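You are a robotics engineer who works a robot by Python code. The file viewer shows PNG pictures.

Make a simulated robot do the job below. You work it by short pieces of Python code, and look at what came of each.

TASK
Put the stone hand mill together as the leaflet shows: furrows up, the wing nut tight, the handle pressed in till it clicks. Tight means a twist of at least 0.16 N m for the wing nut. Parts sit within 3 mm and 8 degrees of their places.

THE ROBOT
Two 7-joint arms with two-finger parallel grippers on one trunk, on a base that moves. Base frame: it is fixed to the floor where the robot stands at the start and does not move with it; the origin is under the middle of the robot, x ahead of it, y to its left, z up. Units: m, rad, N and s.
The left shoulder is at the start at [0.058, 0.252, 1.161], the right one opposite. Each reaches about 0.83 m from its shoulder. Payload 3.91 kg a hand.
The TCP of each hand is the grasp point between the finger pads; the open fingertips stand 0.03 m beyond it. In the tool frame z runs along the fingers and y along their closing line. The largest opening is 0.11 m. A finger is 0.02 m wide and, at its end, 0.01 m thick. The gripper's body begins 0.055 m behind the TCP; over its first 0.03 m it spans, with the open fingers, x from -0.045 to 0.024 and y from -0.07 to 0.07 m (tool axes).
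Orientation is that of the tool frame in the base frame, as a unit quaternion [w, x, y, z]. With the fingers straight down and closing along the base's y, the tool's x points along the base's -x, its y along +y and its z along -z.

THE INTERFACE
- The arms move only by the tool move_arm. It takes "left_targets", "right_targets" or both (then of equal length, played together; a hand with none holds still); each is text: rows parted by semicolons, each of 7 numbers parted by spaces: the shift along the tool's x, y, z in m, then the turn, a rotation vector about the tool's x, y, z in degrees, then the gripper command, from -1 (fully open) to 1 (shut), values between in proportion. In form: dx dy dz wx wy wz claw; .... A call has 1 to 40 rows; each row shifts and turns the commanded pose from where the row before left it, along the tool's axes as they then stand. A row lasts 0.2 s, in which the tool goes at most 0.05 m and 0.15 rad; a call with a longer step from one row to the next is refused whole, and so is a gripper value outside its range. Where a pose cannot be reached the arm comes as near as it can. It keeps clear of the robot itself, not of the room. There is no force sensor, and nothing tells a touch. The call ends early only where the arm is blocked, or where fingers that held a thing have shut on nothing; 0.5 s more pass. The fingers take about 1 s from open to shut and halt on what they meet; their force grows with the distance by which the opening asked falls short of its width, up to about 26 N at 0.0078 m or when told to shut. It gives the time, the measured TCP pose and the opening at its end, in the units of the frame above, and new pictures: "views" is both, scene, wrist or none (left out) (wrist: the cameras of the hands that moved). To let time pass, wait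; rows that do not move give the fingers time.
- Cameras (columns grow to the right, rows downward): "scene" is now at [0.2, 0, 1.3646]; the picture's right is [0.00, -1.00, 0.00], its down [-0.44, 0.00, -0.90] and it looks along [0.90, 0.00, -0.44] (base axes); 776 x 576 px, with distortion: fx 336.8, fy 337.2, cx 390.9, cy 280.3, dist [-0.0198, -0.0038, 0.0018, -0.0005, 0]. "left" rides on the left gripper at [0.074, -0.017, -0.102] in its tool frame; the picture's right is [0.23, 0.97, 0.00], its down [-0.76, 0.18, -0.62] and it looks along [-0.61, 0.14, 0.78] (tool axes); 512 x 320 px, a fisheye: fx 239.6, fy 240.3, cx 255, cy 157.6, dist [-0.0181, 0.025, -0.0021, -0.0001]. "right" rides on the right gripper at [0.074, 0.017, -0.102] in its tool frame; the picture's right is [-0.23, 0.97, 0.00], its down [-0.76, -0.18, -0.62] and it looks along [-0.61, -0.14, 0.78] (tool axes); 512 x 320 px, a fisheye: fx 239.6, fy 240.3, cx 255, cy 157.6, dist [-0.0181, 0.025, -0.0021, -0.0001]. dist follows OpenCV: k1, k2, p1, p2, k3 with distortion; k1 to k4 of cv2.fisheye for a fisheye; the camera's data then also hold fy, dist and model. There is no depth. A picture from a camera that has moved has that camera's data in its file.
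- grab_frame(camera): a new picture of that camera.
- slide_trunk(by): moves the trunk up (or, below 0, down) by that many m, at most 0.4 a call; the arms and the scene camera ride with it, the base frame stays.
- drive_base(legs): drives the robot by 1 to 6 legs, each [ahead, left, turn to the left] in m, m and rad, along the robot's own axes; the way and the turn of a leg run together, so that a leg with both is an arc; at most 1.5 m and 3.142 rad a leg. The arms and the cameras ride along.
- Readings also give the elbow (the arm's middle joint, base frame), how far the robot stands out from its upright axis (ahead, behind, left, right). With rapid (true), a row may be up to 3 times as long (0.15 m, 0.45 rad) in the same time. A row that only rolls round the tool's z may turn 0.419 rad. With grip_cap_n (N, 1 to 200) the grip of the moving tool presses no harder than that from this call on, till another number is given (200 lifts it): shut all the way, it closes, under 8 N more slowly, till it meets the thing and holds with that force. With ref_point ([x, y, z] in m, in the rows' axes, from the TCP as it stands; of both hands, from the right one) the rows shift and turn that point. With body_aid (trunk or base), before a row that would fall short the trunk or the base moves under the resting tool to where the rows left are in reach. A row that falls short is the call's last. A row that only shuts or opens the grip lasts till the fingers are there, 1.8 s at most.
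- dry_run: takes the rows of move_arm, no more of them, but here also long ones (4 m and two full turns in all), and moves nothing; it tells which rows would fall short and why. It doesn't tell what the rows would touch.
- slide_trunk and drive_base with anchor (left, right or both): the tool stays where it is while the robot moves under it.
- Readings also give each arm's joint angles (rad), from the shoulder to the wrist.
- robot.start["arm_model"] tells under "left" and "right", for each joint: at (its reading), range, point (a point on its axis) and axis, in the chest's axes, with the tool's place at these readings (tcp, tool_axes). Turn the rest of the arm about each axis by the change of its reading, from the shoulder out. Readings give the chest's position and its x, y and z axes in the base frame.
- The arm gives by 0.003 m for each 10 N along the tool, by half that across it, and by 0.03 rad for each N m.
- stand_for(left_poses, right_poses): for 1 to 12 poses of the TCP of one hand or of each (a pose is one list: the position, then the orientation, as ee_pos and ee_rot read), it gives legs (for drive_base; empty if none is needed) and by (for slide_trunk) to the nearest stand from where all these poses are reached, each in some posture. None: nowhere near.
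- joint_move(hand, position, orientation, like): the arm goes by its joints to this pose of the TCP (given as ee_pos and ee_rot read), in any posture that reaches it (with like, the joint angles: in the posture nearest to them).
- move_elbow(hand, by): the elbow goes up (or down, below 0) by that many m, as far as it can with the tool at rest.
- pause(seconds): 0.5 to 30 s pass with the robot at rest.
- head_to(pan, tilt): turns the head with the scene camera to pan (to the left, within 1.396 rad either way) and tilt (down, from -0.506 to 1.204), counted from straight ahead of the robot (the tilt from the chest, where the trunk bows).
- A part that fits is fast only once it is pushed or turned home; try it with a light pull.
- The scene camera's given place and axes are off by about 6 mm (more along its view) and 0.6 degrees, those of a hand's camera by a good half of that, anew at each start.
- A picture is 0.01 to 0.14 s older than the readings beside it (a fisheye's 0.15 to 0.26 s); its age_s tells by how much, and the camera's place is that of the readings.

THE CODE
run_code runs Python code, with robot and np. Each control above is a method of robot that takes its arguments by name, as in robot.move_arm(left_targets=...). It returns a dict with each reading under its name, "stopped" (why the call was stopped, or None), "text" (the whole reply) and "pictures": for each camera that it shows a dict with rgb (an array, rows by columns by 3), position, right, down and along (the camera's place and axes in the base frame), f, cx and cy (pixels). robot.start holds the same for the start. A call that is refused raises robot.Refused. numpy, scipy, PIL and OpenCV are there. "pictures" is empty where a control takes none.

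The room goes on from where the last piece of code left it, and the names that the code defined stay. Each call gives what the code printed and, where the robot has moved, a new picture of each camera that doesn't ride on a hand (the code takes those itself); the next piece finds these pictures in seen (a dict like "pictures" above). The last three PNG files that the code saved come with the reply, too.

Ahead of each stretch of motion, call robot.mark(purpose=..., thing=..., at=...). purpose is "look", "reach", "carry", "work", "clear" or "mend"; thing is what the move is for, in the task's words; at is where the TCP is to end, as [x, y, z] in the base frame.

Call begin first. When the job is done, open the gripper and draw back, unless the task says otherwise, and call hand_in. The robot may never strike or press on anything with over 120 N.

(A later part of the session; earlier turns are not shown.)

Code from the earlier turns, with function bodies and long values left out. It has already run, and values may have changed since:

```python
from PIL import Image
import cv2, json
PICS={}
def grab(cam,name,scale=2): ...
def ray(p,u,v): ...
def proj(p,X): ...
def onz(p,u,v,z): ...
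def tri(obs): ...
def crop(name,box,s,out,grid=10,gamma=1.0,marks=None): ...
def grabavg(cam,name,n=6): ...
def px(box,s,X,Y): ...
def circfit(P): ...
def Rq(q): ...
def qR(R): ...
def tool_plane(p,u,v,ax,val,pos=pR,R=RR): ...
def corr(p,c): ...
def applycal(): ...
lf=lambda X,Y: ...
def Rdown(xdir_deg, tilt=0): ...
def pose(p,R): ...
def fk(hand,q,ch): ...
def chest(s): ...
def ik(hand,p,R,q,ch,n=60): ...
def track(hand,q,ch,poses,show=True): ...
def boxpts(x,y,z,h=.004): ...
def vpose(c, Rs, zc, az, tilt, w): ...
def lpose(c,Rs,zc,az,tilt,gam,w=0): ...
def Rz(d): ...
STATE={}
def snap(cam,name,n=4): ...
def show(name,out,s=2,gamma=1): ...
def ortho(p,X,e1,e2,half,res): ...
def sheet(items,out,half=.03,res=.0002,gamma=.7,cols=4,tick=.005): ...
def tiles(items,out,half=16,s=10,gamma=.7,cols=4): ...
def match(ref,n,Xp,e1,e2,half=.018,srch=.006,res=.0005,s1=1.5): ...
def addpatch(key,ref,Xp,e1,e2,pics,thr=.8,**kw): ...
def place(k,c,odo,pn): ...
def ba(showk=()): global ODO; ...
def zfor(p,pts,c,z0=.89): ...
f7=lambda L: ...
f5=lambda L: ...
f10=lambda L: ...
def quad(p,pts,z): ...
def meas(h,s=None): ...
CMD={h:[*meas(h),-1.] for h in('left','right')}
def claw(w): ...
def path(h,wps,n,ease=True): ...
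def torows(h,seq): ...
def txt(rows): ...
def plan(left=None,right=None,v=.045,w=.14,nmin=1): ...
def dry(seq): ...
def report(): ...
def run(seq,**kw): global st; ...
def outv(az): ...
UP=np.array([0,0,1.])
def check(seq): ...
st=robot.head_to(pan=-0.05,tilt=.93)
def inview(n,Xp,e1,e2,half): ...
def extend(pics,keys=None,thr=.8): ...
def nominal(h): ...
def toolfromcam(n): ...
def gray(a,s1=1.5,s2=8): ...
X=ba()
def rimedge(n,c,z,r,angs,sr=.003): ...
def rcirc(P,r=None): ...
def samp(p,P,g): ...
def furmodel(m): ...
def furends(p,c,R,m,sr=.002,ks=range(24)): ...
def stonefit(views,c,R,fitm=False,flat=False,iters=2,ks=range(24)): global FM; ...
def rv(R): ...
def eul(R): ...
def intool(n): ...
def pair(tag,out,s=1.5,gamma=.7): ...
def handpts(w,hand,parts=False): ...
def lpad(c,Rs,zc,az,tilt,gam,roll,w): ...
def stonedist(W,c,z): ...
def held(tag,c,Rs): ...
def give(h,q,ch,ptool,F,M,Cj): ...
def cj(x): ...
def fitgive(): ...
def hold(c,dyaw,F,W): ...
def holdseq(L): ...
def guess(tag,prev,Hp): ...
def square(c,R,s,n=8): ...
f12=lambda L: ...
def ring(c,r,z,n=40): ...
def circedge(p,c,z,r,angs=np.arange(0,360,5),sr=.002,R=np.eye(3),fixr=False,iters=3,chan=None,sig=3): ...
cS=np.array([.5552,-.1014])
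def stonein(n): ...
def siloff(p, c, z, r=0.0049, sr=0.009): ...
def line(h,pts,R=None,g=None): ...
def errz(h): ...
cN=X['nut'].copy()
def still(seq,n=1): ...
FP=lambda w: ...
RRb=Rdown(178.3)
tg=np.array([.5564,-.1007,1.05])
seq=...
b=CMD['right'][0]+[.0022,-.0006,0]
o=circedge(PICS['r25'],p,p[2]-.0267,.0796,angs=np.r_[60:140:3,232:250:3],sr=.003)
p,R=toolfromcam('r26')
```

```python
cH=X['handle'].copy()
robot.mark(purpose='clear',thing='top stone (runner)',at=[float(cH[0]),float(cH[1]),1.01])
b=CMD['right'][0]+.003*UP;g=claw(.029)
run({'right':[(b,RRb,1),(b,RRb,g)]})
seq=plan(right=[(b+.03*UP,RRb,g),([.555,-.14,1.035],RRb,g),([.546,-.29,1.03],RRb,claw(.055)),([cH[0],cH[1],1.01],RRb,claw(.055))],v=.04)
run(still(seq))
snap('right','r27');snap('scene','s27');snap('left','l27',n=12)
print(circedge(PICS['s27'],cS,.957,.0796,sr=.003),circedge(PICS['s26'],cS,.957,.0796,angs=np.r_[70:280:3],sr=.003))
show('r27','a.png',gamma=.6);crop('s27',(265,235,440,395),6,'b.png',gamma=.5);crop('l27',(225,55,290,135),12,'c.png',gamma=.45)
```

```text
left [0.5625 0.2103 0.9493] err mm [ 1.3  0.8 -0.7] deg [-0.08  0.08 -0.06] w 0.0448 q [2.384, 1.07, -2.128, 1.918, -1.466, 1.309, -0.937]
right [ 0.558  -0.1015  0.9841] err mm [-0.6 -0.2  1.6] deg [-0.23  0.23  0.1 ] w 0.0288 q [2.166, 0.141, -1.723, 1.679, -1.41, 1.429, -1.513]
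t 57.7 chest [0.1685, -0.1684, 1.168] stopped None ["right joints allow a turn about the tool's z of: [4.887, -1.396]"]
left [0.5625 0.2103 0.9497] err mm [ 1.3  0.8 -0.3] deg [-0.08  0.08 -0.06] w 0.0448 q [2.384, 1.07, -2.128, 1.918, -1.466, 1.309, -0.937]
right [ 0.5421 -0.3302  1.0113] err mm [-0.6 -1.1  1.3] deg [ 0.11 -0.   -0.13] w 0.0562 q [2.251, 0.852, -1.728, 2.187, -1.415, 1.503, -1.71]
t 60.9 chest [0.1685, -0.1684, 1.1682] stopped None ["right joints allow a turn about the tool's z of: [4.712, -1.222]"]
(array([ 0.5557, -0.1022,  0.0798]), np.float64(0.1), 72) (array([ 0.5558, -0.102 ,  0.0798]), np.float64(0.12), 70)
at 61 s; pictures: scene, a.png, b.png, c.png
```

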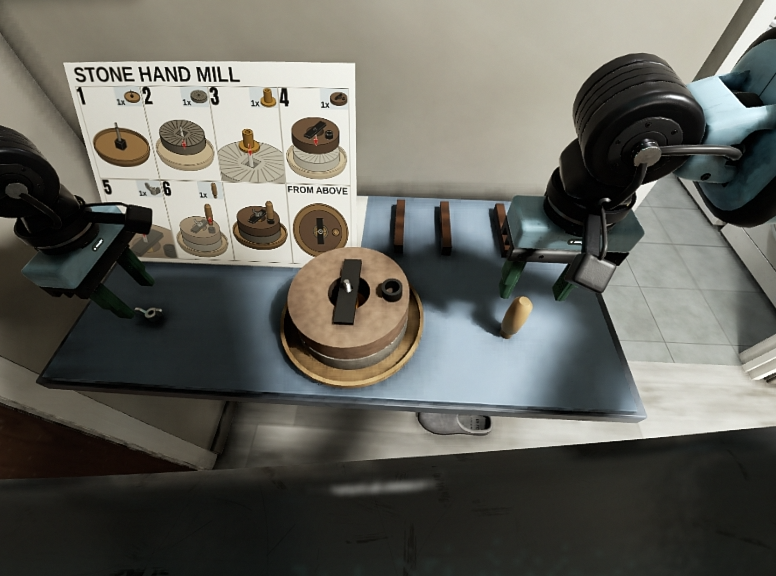

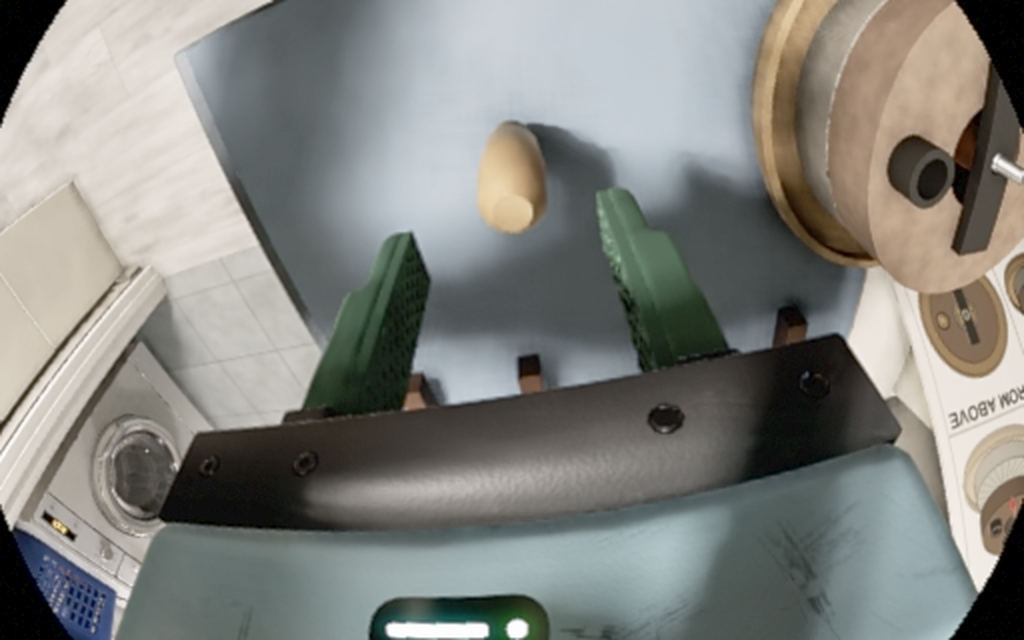

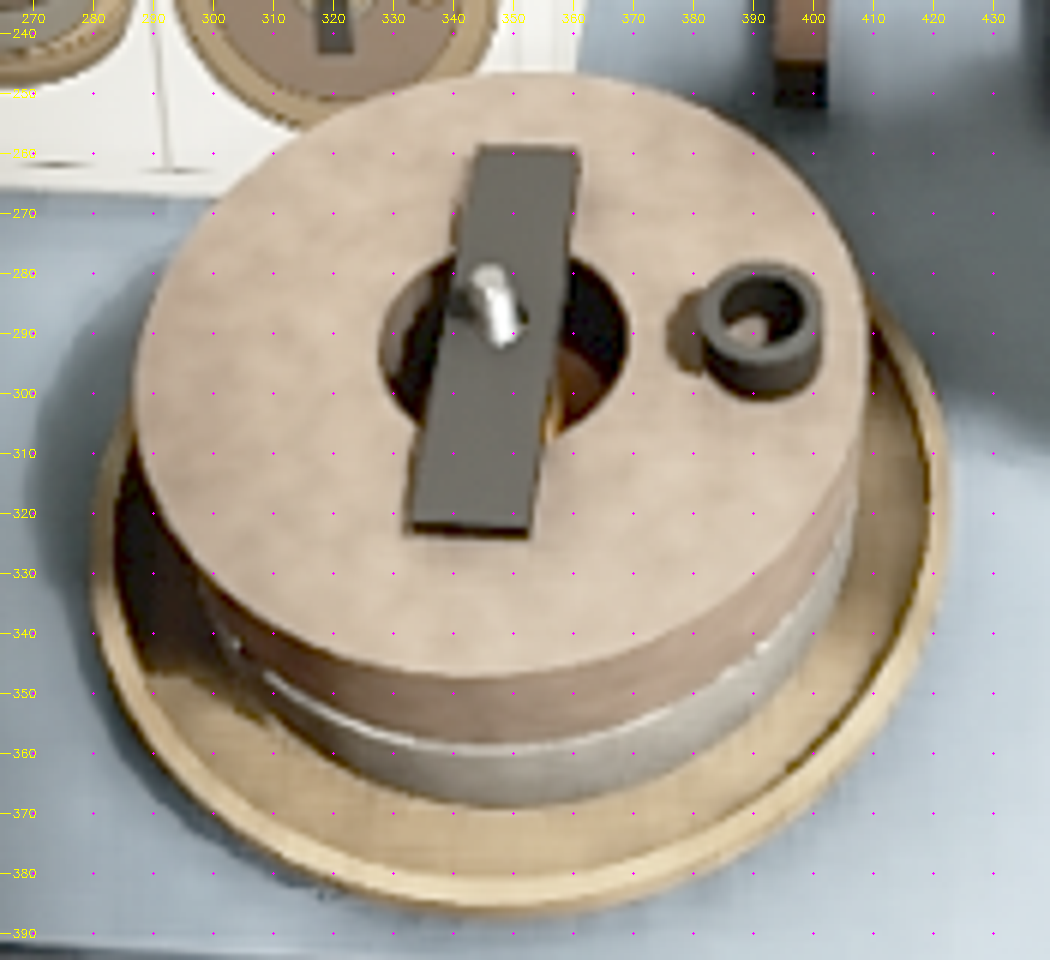

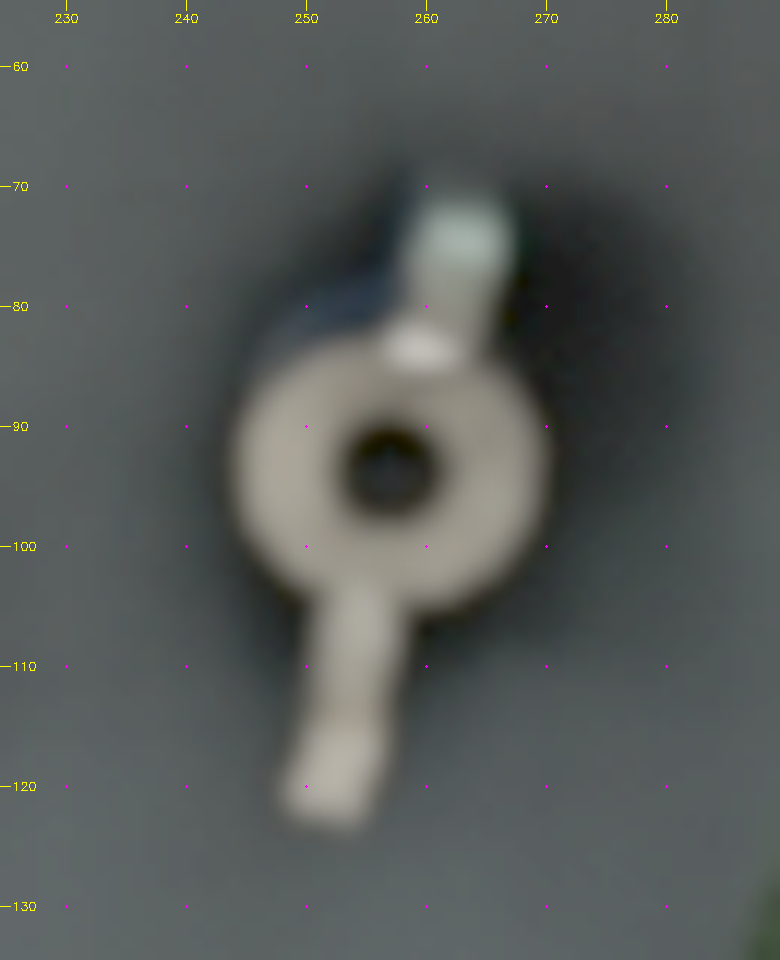

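```python
P=PICS['l27'];p,R=toolfromcam('l27');print(p,CMD['left'][0],meas('left')[0])
for z in(.882,.884,.886):
    print(z,circedge(P,cN,z,.004,sr=.0025),circedge(P,cN,z,.0105,angs=np.r_[-20:55:3,125:200:3]),circedge(PICS['s27'],cN,z,.004,sr=.0025))
f=lambda *q:px((225,55),12,*q)
Wg=np.array([onz(P,*f(465,235),.894),onz(P,*f(328,800),.894),onz(P,*f(468,198),.893),onz(P,*f(322,832),.893)]);print(Wg,np.degrees(np.arctan2(*(Wg[0]-Wg[1])[[1,0]])))
print('base edge',[np.linalg.norm(onz(P,*f(*q),.872)[:2]-circedge(P,cN,.884,.004,sr=.0025)[0][:2]) for q in[(290,290),(350,262),(250,345)]])
crop('r27',(425,30,512,135),10,'a.png',gamma=.6)
crop('s27',(128,295,178,335),20,'b.png',gamma=.45)
crop('l27',(40,130,120,200),12,'c.png',gamma=.8)
```

```text
[0.5622 0.2086 0.9497] [0.5612 0.2095 0.95  ] [0.5625 0.2103 0.9497]
0.882 (array([0.5598, 0.211 , 0.0038]), np.float64(0.01), 72) (array([0.5598, 0.2111, 0.0093]), np.float64(0.05), 50) (array([0.5622, 0.2109, 0.0041]), np.float64(0.09), 72)
0.884 (array([0.5599, 0.2101, 0.0038]), np.float64(0.04), 72) (array([0.56  , 0.2102, 0.0092]), np.float64(0.06), 50) (array([0.561 , 0.2092, 0.0041]), np.float64(0.08), 72)
0.886 (array([0.5601, 0.2093, 0.0038]), np.float64(0.02), 72) (array([0.5602, 0.2093, 0.0091]), np.float64(0.05), 50) (array([0.5598, 0.2075, 0.0041]), np.float64(0.08), 72)
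[[0.5592 0.1903 0.894 ]
 [0.5607 0.2287 0.894 ]
 [0.5593 0.1883 0.893 ]
 [0.5606 0.2317 0.893 ]] -92.26606856030149
base edge [np.float64(0.010366319646824329), np.float64(0.010368912885237587), np.float64(0.010081535504831762)]
at 61 s; pictures: a.png, b.png, c.png
```

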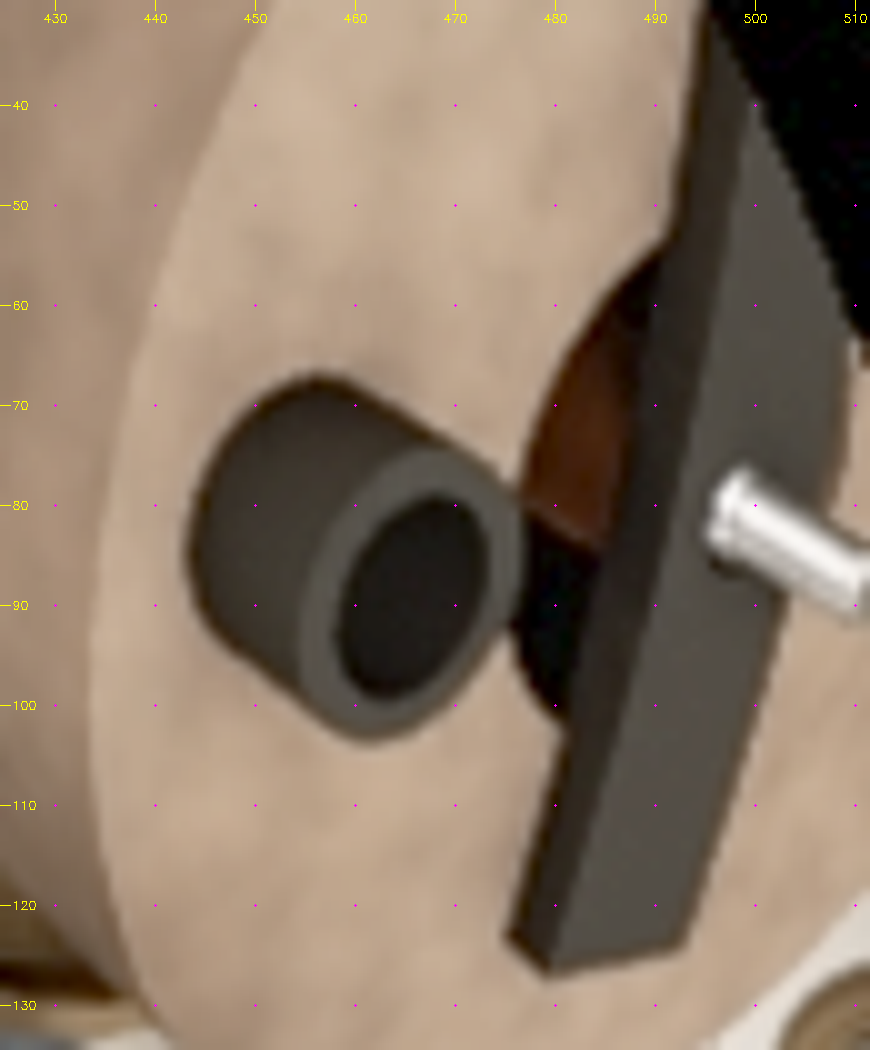

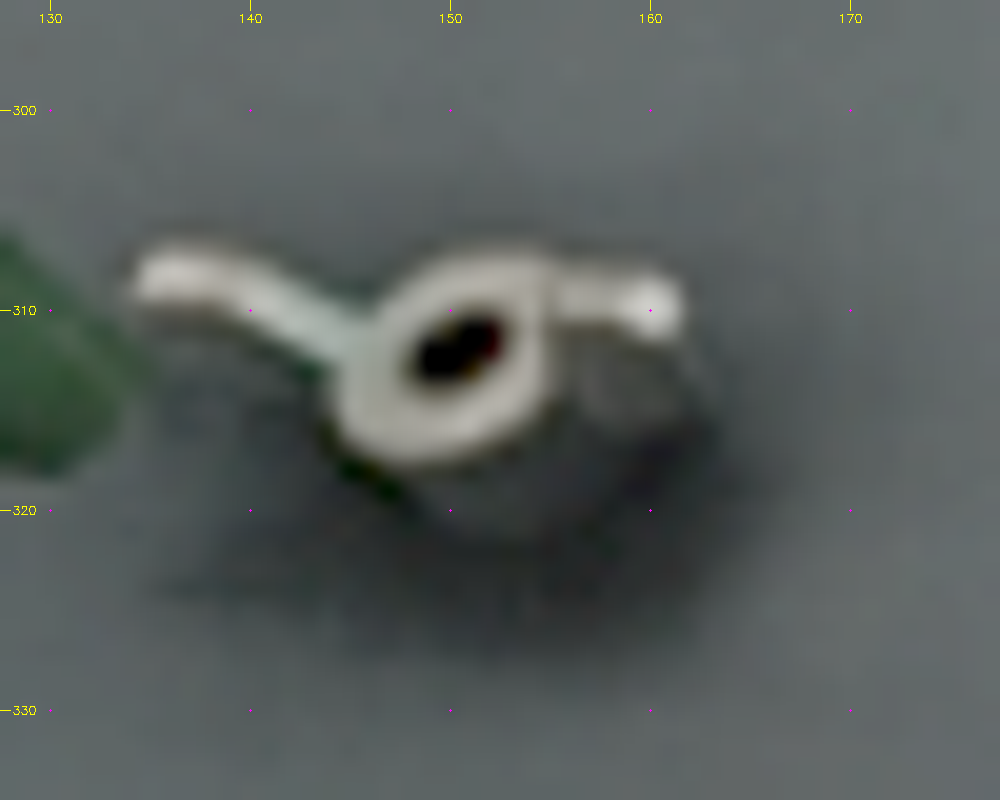

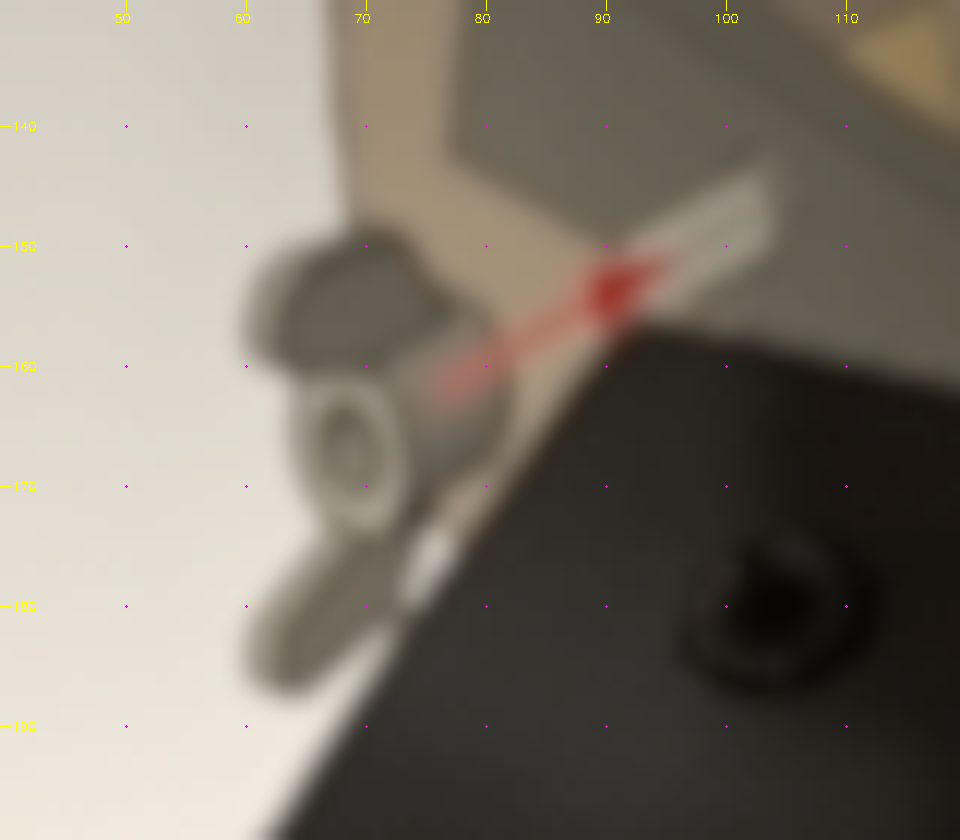

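```python
RLn=Rdown(-92.3);tg=CMD['left'][0]+[-.0022,.0015,-.0437]
robot.mark(purpose='reach',thing='wing nut',at=[float(v) for v in tg])
run(still(plan(left=[(tg,RLn,claw(.034))],v=.018)))
snap('left','l28',n=8);p,R=toolfromcam('l28');print(p)
for z in(.882,.884,.886):print(z,circedge(PICS['l28'],cN,z,.004,sr=.0025),circedge(PICS['l28'],cN,z,.0093,angs=np.r_[-20:55:3,125:200:3]))
crop('l28',(195,60,320,160),9,'a.png',gamma=.45,marks=[FP(st['left_gripper_width'])@R.T+p])
```

```text
left [0.5595 0.2109 0.9068] err mm [ 0.5 -0.1  0.5] deg [-0.08  0.08 -0.13] w 0.0343 q [2.292, 1.061, -2.147, 1.906, -1.534, 1.225, -0.902]
right [ 0.542  -0.3301  1.0114] err mm [-0.7 -1.   1.4] deg [ 0.11 -0.   -0.13] w 0.0562 q [2.251, 0.852, -1.728, 2.187, -1.415, 1.503, -1.71]
t 62.1 chest [0.1683, -0.1684, 1.1682] stopped None ["left joints allow a turn about the tool's z of: [2.094, -3.84]"]
[0.5594 0.2095 0.9049]
0.882 (array([0.5592, 0.21  , 0.0039]), np.float64(0.0), 72) (array([0.5592, 0.2101, 0.0093]), np.float64(0.01), 50)
0.884 (array([0.5594, 0.2089, 0.0039]), np.float64(0.01), 72) (array([0.5594, 0.209 , 0.0091]), np.float64(0.01), 50)
0.886 (array([0.5596, 0.2078, 0.0038]), np.float64(0.01), 72) (array([0.5597, 0.2078, 0.009 ]), np.float64(0.02), 50)
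at 62 s; pictures: scene, a.png
```

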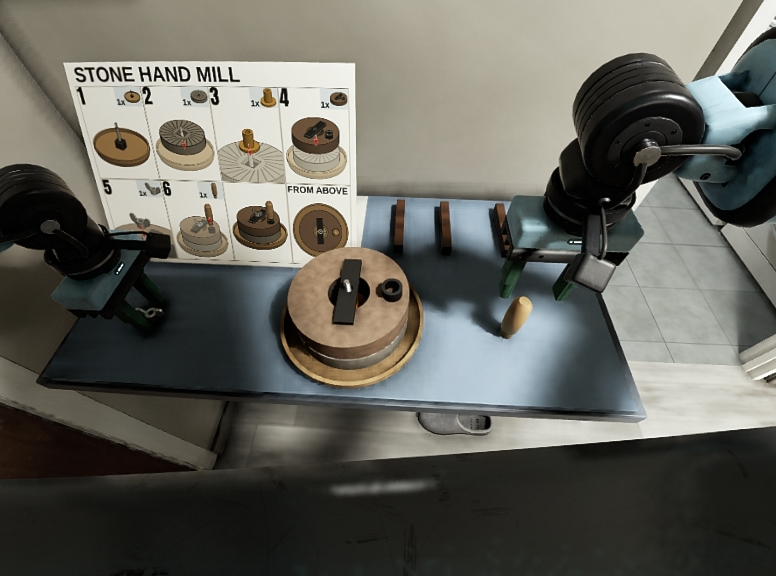

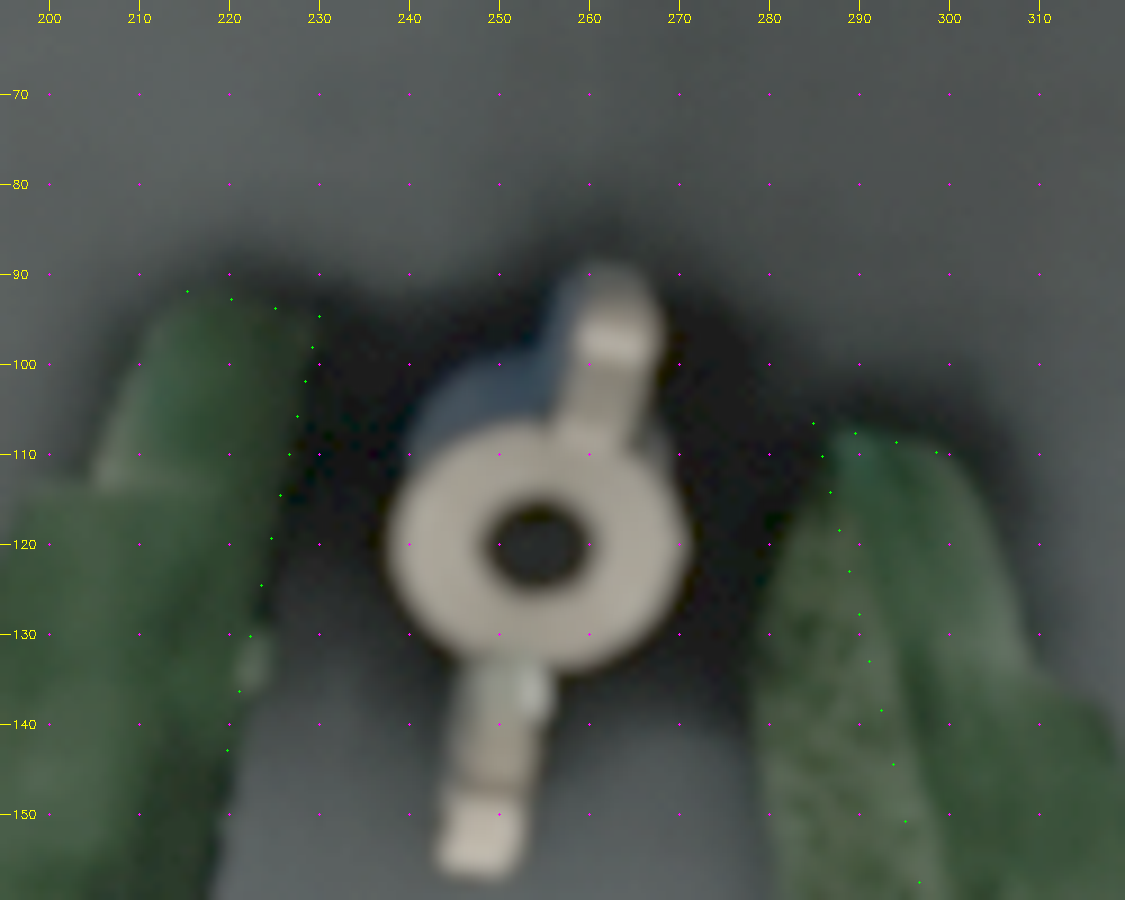

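```python
b=CMD['left'][0].copy();run(line('left',[b],g=1))
snap('left','l29',n=8)
cS=np.array([.5560,-.1013]);AZ=80
robot.mark(purpose='carry',thing='wing nut',at=[.556,-.101,1.012])
seq=plan(left=[([.558,.195,.96],Rdown(-65),1),([.557,.10,1.02],Rdown(-10),1),([.556,-.07,1.032],Rdown(68),1),([cS[0],cS[1]+.0005,1.0195],Rdown(AZ),1)],w=.148)
print(len(seq['left']));run(still(seq))
snap('left','l30',n=8);snap('right','r30',n=8);snap('scene','s30')
def nutin(n,dz=.022,sr=.002):
    p=intool(n);Rf=np.diag([1,1,1.]);o=circedge(p,[0,0],dz,.004,sr=.0025);print(n,'nut hole in tool',o);return o[0]
nutin('l29');nutin('l30');print(toolfromcam('l30')[0])
def trio(tag,out='a.png'):
    A=[PICS['l'+tag]['rgb'][60:170,200:310],PICS['r'+tag]['rgb'][35:145,402:512],PICS['s'+tag]['rgb'][245:325,308:388]]
    Image.fromarray(np.hstack([cv2.resize((255*(a/255.)**.55).astype(np.uint8),(550,550),interpolation=cv2.INTER_CUBIC) for a in A])).save(out)
trio('30');show('l30','b.png',gamma=.6)
```

```text
left [0.5597 0.2109 0.9068] err mm [ 0.7 -0.1  0.5] deg [-0.08  0.08 -0.13] w 0.0168 q [2.292, 1.061, -2.147, 1.906, -1.534, 1.225, -0.902]
right [ 0.5421 -0.3301  1.0113] err mm [-0.6 -1.   1.3] deg [ 0.11 -0.   -0.13] w 0.0562 q [2.251, 0.852, -1.728, 2.187, -1.415, 1.503, -1.71]
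t 62.9 chest [0.1685, -0.1684, 1.1682] stopped None ["left joints allow a turn about the tool's z of: [2.094, -3.84]"]
24
left [ 0.5549 -0.1021  1.0181] err mm [-1.1 -1.3 -1.4] deg [-0.1  -0.24 -0.14] w 0.0168 q [2.581, 0.229, -2.093, 1.843, -1.066, 1.112, 2.649]
right [ 0.5427 -0.3288  1.0107] err mm [-0.   0.3  0.7] deg [-0.   -0.11 -0.02] w 0.0562 q [2.25, 0.85, -1.73, 2.185, -1.417, 1.503, -1.709]
t 68.2 chest [0.1684, -0.1683, 1.1683] stopped None ["left joints allow a turn about the tool's z of: [5.76, -0.698]"]
l29 nut hole in tool (array([0.    , 0.0005, 0.004 ]), np.float64(0.07), 72)
l30 nut hole in tool (array([0.0001, 0.0006, 0.0038]), np.float64(0.07), 72)
[ 0.5554 -0.1002  1.0174]
at 68 s; pictures: scene, a.png, b.png
```

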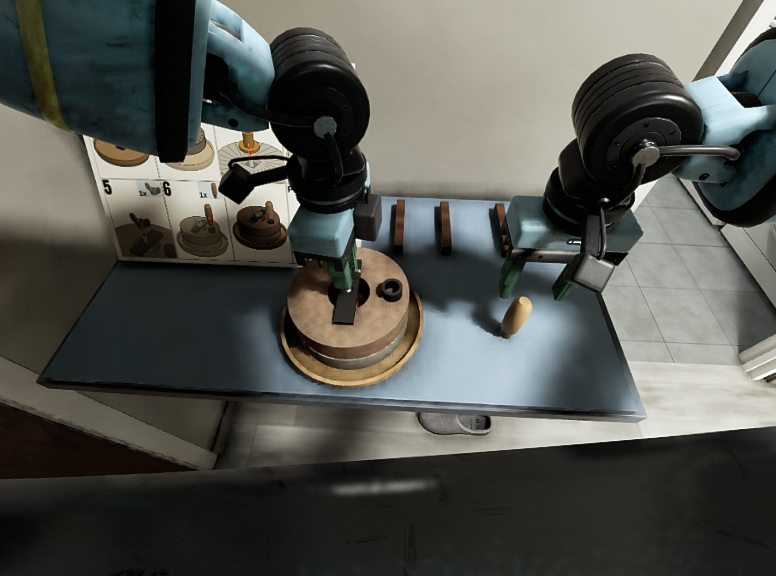

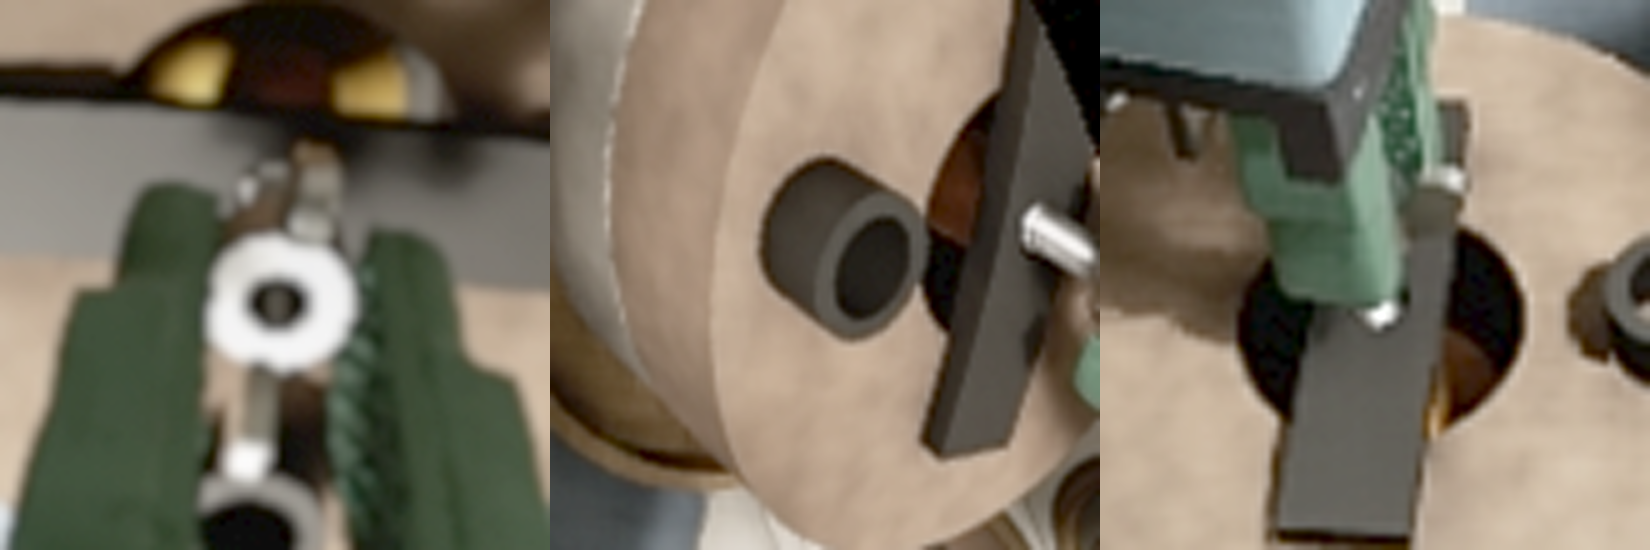

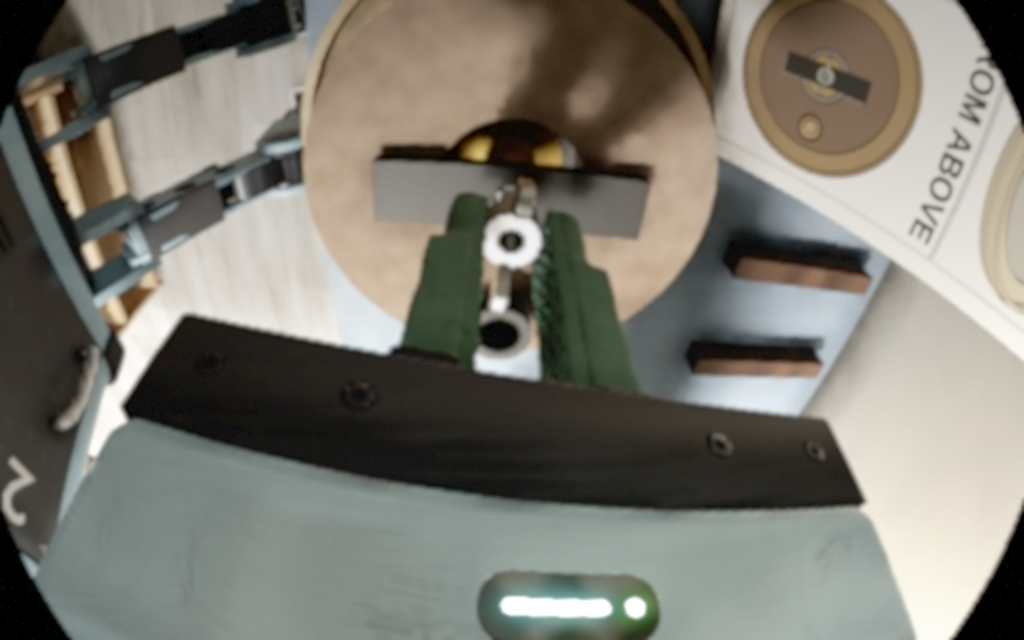

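```python
def runner(n,angs,z0=.957,c=None):
    c=cS if c is None else c;z=z0
    for _ in range(3):
        o=circedge(PICS[n],c,z,.0797,angs=angs,sr=.003);c=o[0][:2];H=PICS[n]['position'];k=.0797/o[0][2];c=H[:2]+(c-H[:2])*k;z=H[2]+(z-H[2])*k
    print(n,'runner',np.r_[c,z],o[1:]);return np.r_[c,z]
rl=runner('l30',np.r_[-55:30:3,135:230:3]);r26=runner('r26',np.r_[60:140:3,232:250:3]);r27=runner('r30',np.r_[215:350:3]);s27=runner('s27',np.r_[0:360:4])
p,R=toolfromcam('l30');nb=p+R@[0,.0005,.034];print('nut bottom',nb,'runner-nut',rl-nb)
mk=lambda c:[ring(c,.0055,c[2]+.006),ring(c,.004,c[2]+.0195),ring(c,.003,c[2]+.021)]
crop('r26',(232,105,278,155),16,'a.png',gamma=.5,marks=mk(r26));crop('r30',(477,65,512,105),20,'b.png',gamma=.5,marks=mk(r27));crop('l30',(232,80,280,140),14,'c.png',gamma=.6,marks=mk(rl))
```

```text
l30 runner [ 0.5563 -0.1008  0.9567] (np.float64(0.1), 59)
r26 runner [ 0.5552 -0.1007  0.9578] (np.float64(0.08), 31)
r30 runner [ 0.5565 -0.1017  0.9555] (np.float64(0.1), 45)
s27 runner [ 0.5553 -0.1023  0.9575] (np.float64(0.1), 90)
nut bottom [ 0.556  -0.1004  0.9834] runner-nut [ 0.0003 -0.0005 -0.0267]
at 68 s; pictures: a.png, b.png, c.png
```

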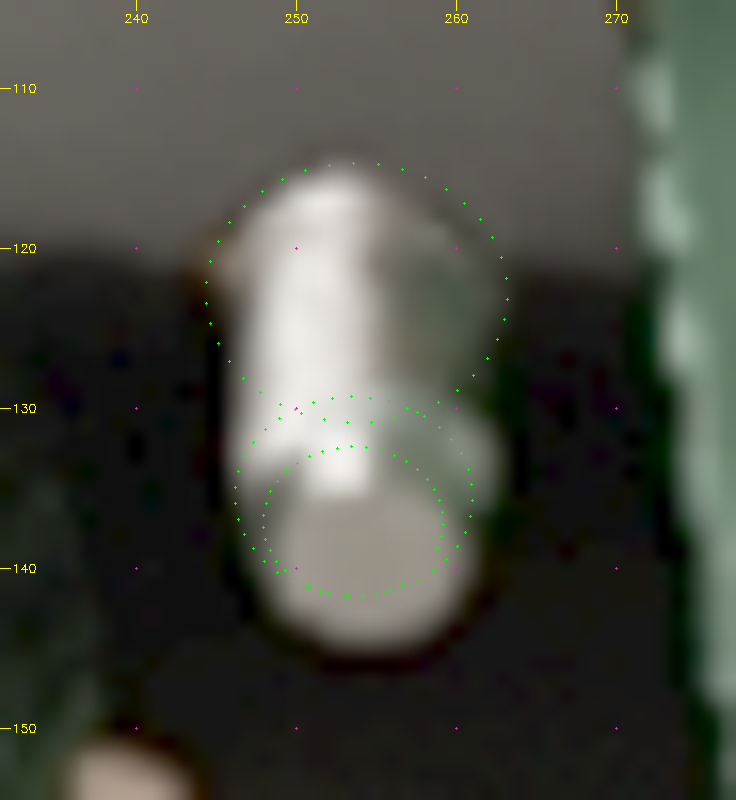

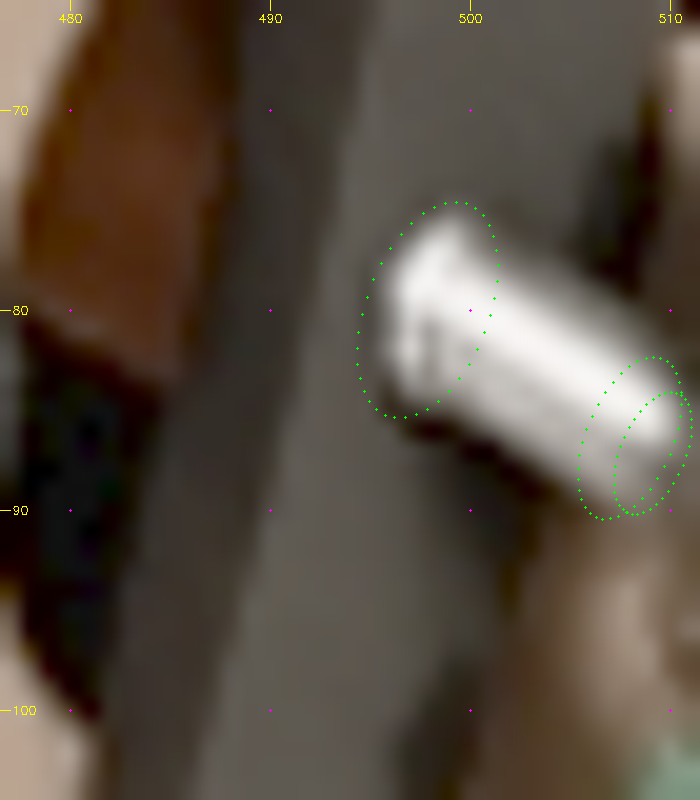

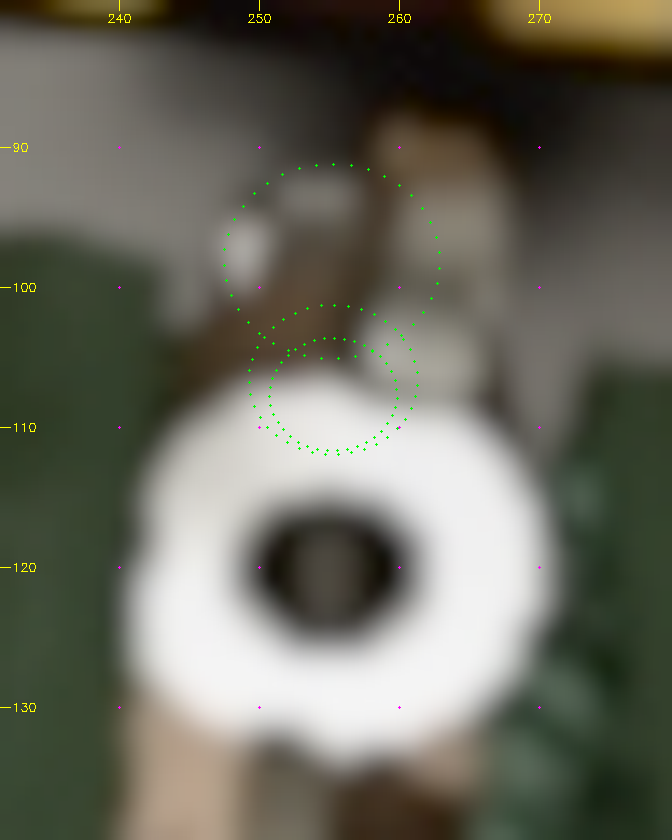

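```python
b=CMD['left'][0]+[0,-.0002,0];zc30=CMD['left'][0][2]
run(still(line('left',[b-UP*z for z in(.003,.0055,.0075)])))
NLOG=[]
def nutstate(tag,az):
    snap('left','l'+tag,n=4);snap('right','r'+tag,n=4);snap('scene','s'+tag,n=2)
    rl=runner('l'+tag,np.r_[-55:30:3,135:230:3]+az-80);p,R=toolfromcam('l'+tag);nb=p+R@[0,.0005,.034]
    free=.0267+CMD['left'][0][2]-zc30
    tw=[rv(R@CMD['left'][1].T)[2],rv(meas('left')[1]@CMD['left'][1].T)[2]]
    print('tool-nut point over runner top %.1f mm, if free %.1f, lateral'%((nb-rl)[2]*1000,free*1000),((nb-rl)[:2]*1000).round(1),'twist',tw);NLOG.append((tag,az,(nb-rl)[2],free))
    try:nutin('l'+tag)
    except Exception as e:print(e)
    trio(tag)
nutstate('31',AZ)
```

```text
left [ 0.5555 -0.1021  1.0144] err mm [-0.5 -1.1  2.4] deg [-0.18 -0.15 -0.23] w 0.0168 q [2.573, 0.227, -2.096, 1.84, -1.073, 1.107, 2.649]
right [ 0.5401 -0.3293  1.0115] err mm [-2.6 -0.2  1.5] deg [-0.   -0.11 -0.02] w 0.0562 q [2.248, 0.85, -1.73, 2.185, -1.417, 1.501, -1.709]
t 69.1 chest [0.1658, -0.1695, 1.1695] stopped None ["left joints allow a turn about the tool's z of: [5.76, -0.698]"]
l31 runner [ 0.5563 -0.1013  0.9574] (np.float64(0.12), 58)
tool-nut point over runner top 23.3 mm, if free 19.2, lateral [ 0.1 -0.8] twist [np.float64(-0.22), np.float64(-0.23)]
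l31 nut hole in tool (array([0.    , 0.0005, 0.0037]), np.float64(0.07), 72)
at 69 s; pictures: scene, a.png
```

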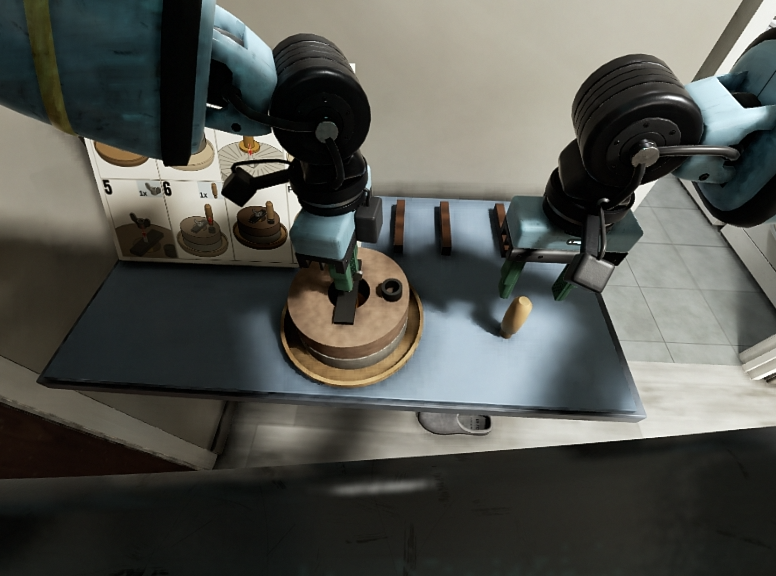

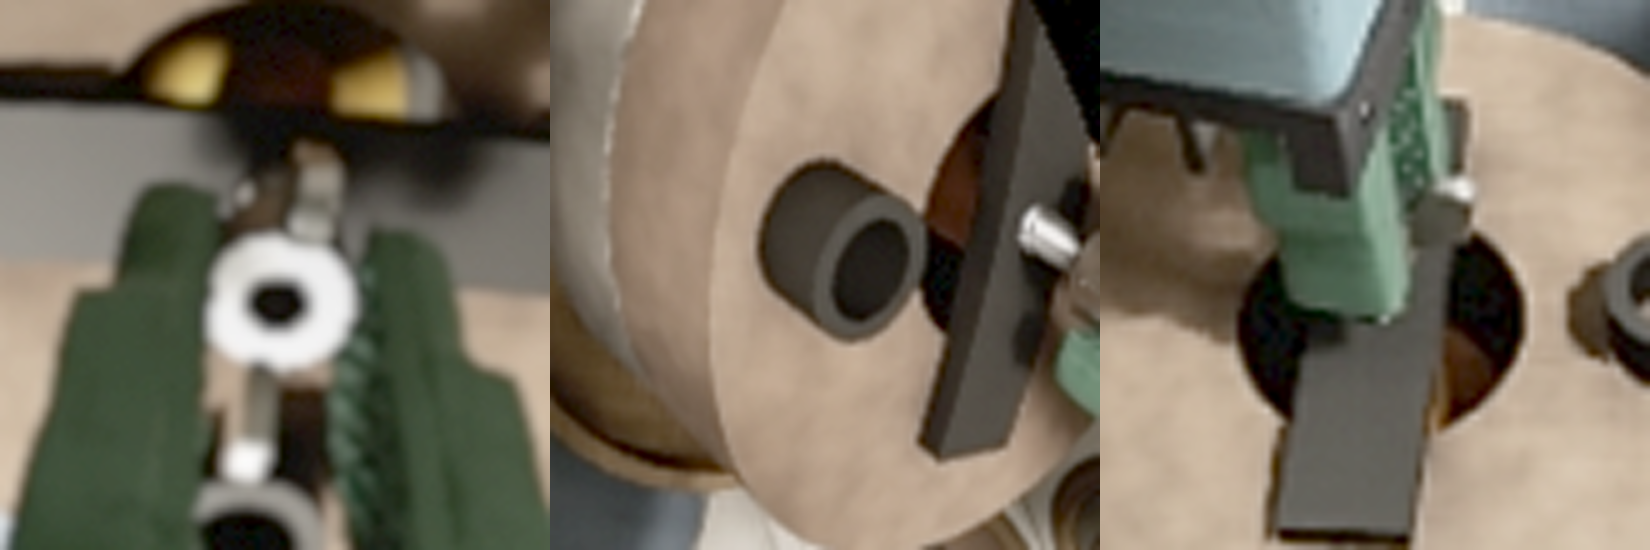

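```python
def turn(daz,dz=0,dxy=(0,0),step=22,g=None,end=1):
    global AZ
    n=int(np.ceil(abs(daz)/step));b=CMD['left'][0].copy();g=CMD['left'][2] if g is None else g
    seq={'left':[(b+np.r_[np.array(dxy)*min(1,i/2),dz*i/n],Rdown(AZ+daz*i/n),g) for i in range(1,n+1)]}
    run(still(seq,end));AZ+=daz
robot.mark(purpose='work',thing='wing nut',at=[.556,-.101,.998])
try: turn(-120,dz=0,dxy=(-.0003,.0008),step=20)
except robot.Refused as e: print('refused',e)
nutstate('32',AZ)
```

```text
left [ 0.5547 -0.1009  1.0116] err mm [-1.  -0.7 -0.4] deg [-0.28  0.23 -0.24] w 0.0168 q [2.365, 0.316, -1.861, 1.845, -1.269, 1.319, 0.651]
right [ 0.5406 -0.3292  1.0116] err mm [-2.1 -0.1  1.6] deg [-0.   -0.11 -0.02] w 0.0562 q [2.253, 0.852, -1.728, 2.187, -1.415, 1.504, -1.709]
t 70.8 chest [0.1682, -0.1681, 1.1673] stopped None ["left joints allow a turn about the tool's z of: [3.665, -2.793]"]
l32 runner [ 0.5563 -0.1017  0.9573] (np.float64(0.2), 61)
tool-nut point over runner top 19.8 mm, if free 19.2, lateral [-0.8  0.7] twist [np.float64(-0.25), np.float64(-0.24)]
l32 nut hole in tool (array([0.0001, 0.0005, 0.0042]), np.float64(0.08), 69)
at 71 s; pictures: scene, a.png
```

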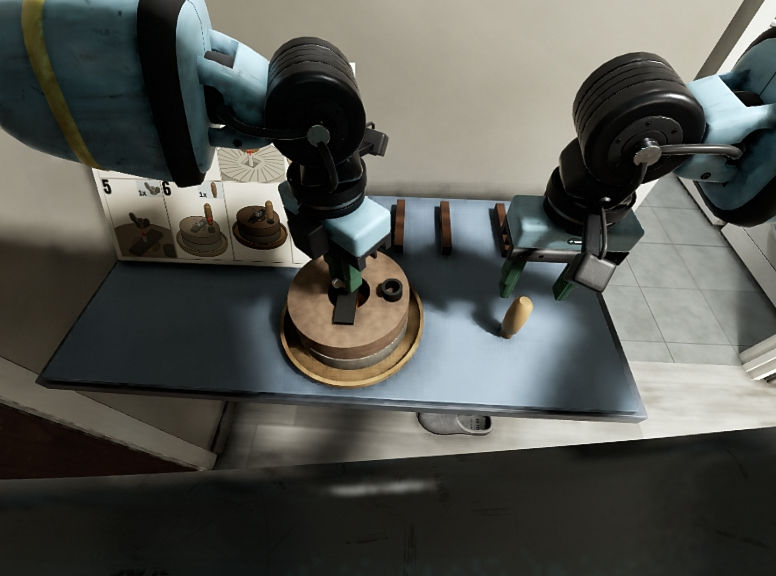

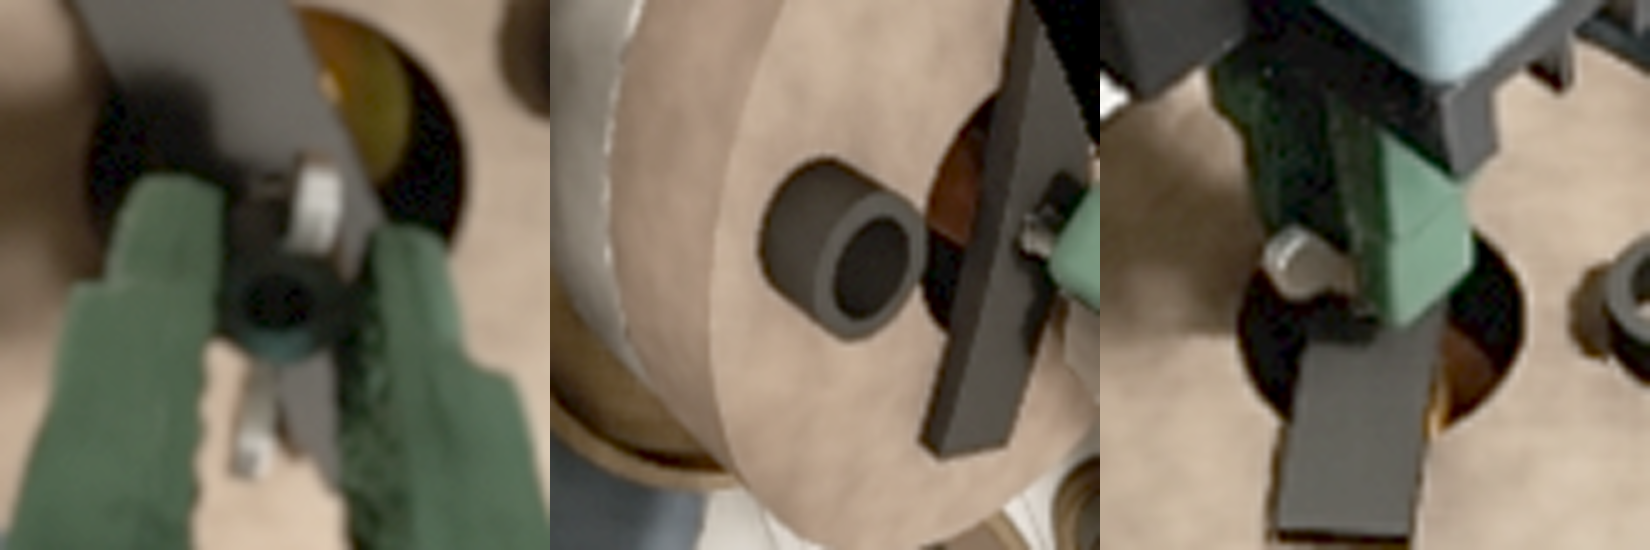

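```python
def turn(daz,dz=0,dxy=(0,0),step=22,g=None,end=1,dz0=0):
    global AZ
    n=int(np.ceil(abs(daz)/step));b=CMD['left'][0].copy();g=CMD['left'][2] if g is None else g
    seq={'left':[(b+np.r_[np.array(dxy)*min(1,i/2),dz*i/n+dz0*min(1,i/2)],Rdown(AZ+daz*i/n),g) for i in range(1,n+1)]}
    run(still(seq,end));AZ+=daz
turn(-95,dz0=-.003,dz=-.0005,dxy=(.0002,-.0003),step=20)
nutstate('33',AZ)
```

```text
left [ 0.5549 -0.1012  1.0066] err mm [-1.  -0.7 -1.9] deg [-0.11 -0.04 -0.23] w 0.0168 q [2.25, 0.337, -1.751, 1.847, -1.361, 1.415, -0.97]
right [ 0.5427 -0.3303  1.0103] err mm [-0.  -1.2  0.3] deg [-0.   -0.11 -0.02] w 0.0562 q [2.248, 0.85, -1.731, 2.185, -1.419, 1.501, -1.71]
t 72.1 chest [0.1668, -0.167, 1.1698] stopped None ["left joints allow a turn about the tool's z of: [1.92, -4.363]"]
l33 runner [ 0.557  -0.1018  0.958 ] (np.float64(0.12), 59)
tool-nut point over runner top 15.6 mm, if free 15.7, lateral [-0.7  0.5] twist [np.float64(-0.23), np.float64(-0.23)]
l33 nut hole in tool (array([0.0002, 0.0006, 0.0042]), np.float64(0.08), 69)
at 72 s; pictures: scene, a.png
```

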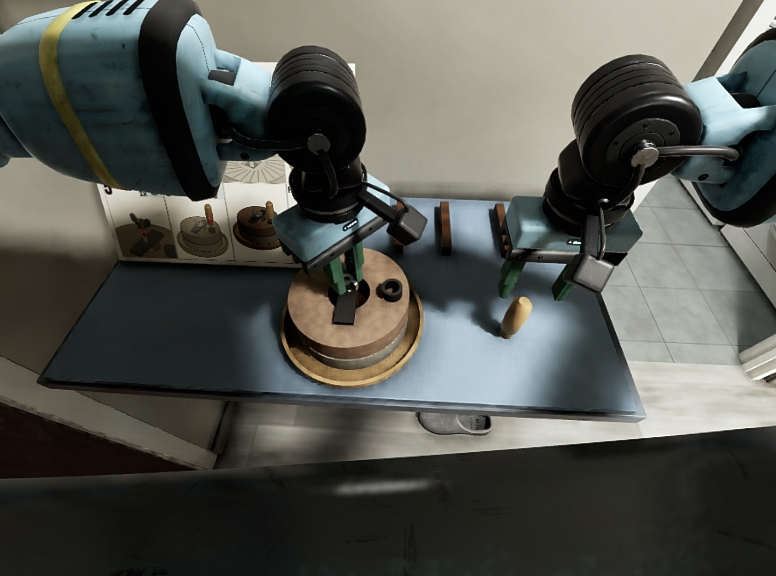

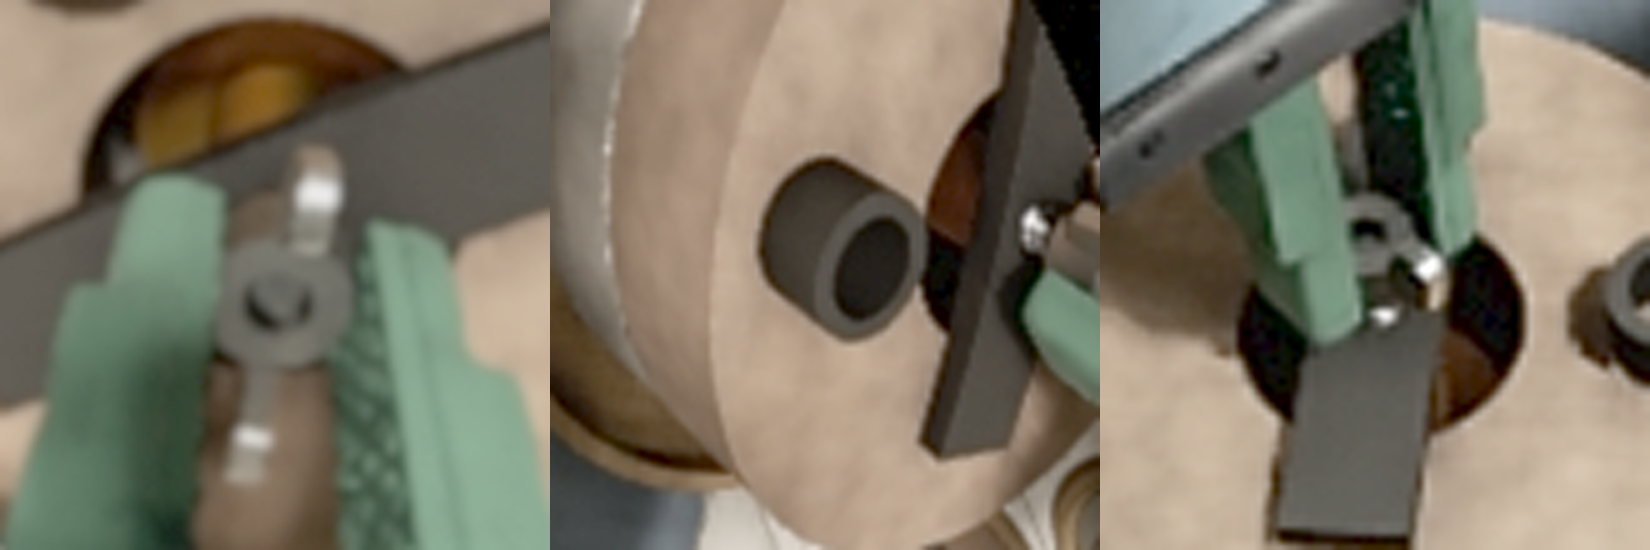

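```python
turn(-97,dz0=-.002,dz=-.0035,step=20)
nutstate('34',AZ)
```

```text
left [ 0.5553 -0.1011  1.0055] err mm [-0.6 -0.6  2.5] deg [-0.1  -0.21 -0.21] w 0.0168 q [2.161, 0.349, -1.655, 1.852, -1.433, 1.499, -2.646]
right [ 0.5422 -0.3303  1.0099] err mm [-0.5 -1.2 -0.1] deg [-0.   -0.11 -0.02] w 0.0562 q [2.25, 0.85, -1.73, 2.185, -1.417, 1.503, -1.709]
t 73.6 chest [0.1669, -0.1679, 1.169] stopped None ["left joints allow a turn about the tool's z of: [0.349, -6.109]"]
l34 runner [ 0.5554 -0.1021  0.9568] (np.float64(0.21), 60)
tool-nut point over runner top 13.5 mm, if free 10.2, lateral [-0.5  0.5] twist [np.float64(-0.25), np.float64(-0.21)]
l34 nut hole in tool (array([-0.0005,  0.0008,  0.0035]), np.float64(0.25), 72)
at 74 s; pictures: scene, a.png
```

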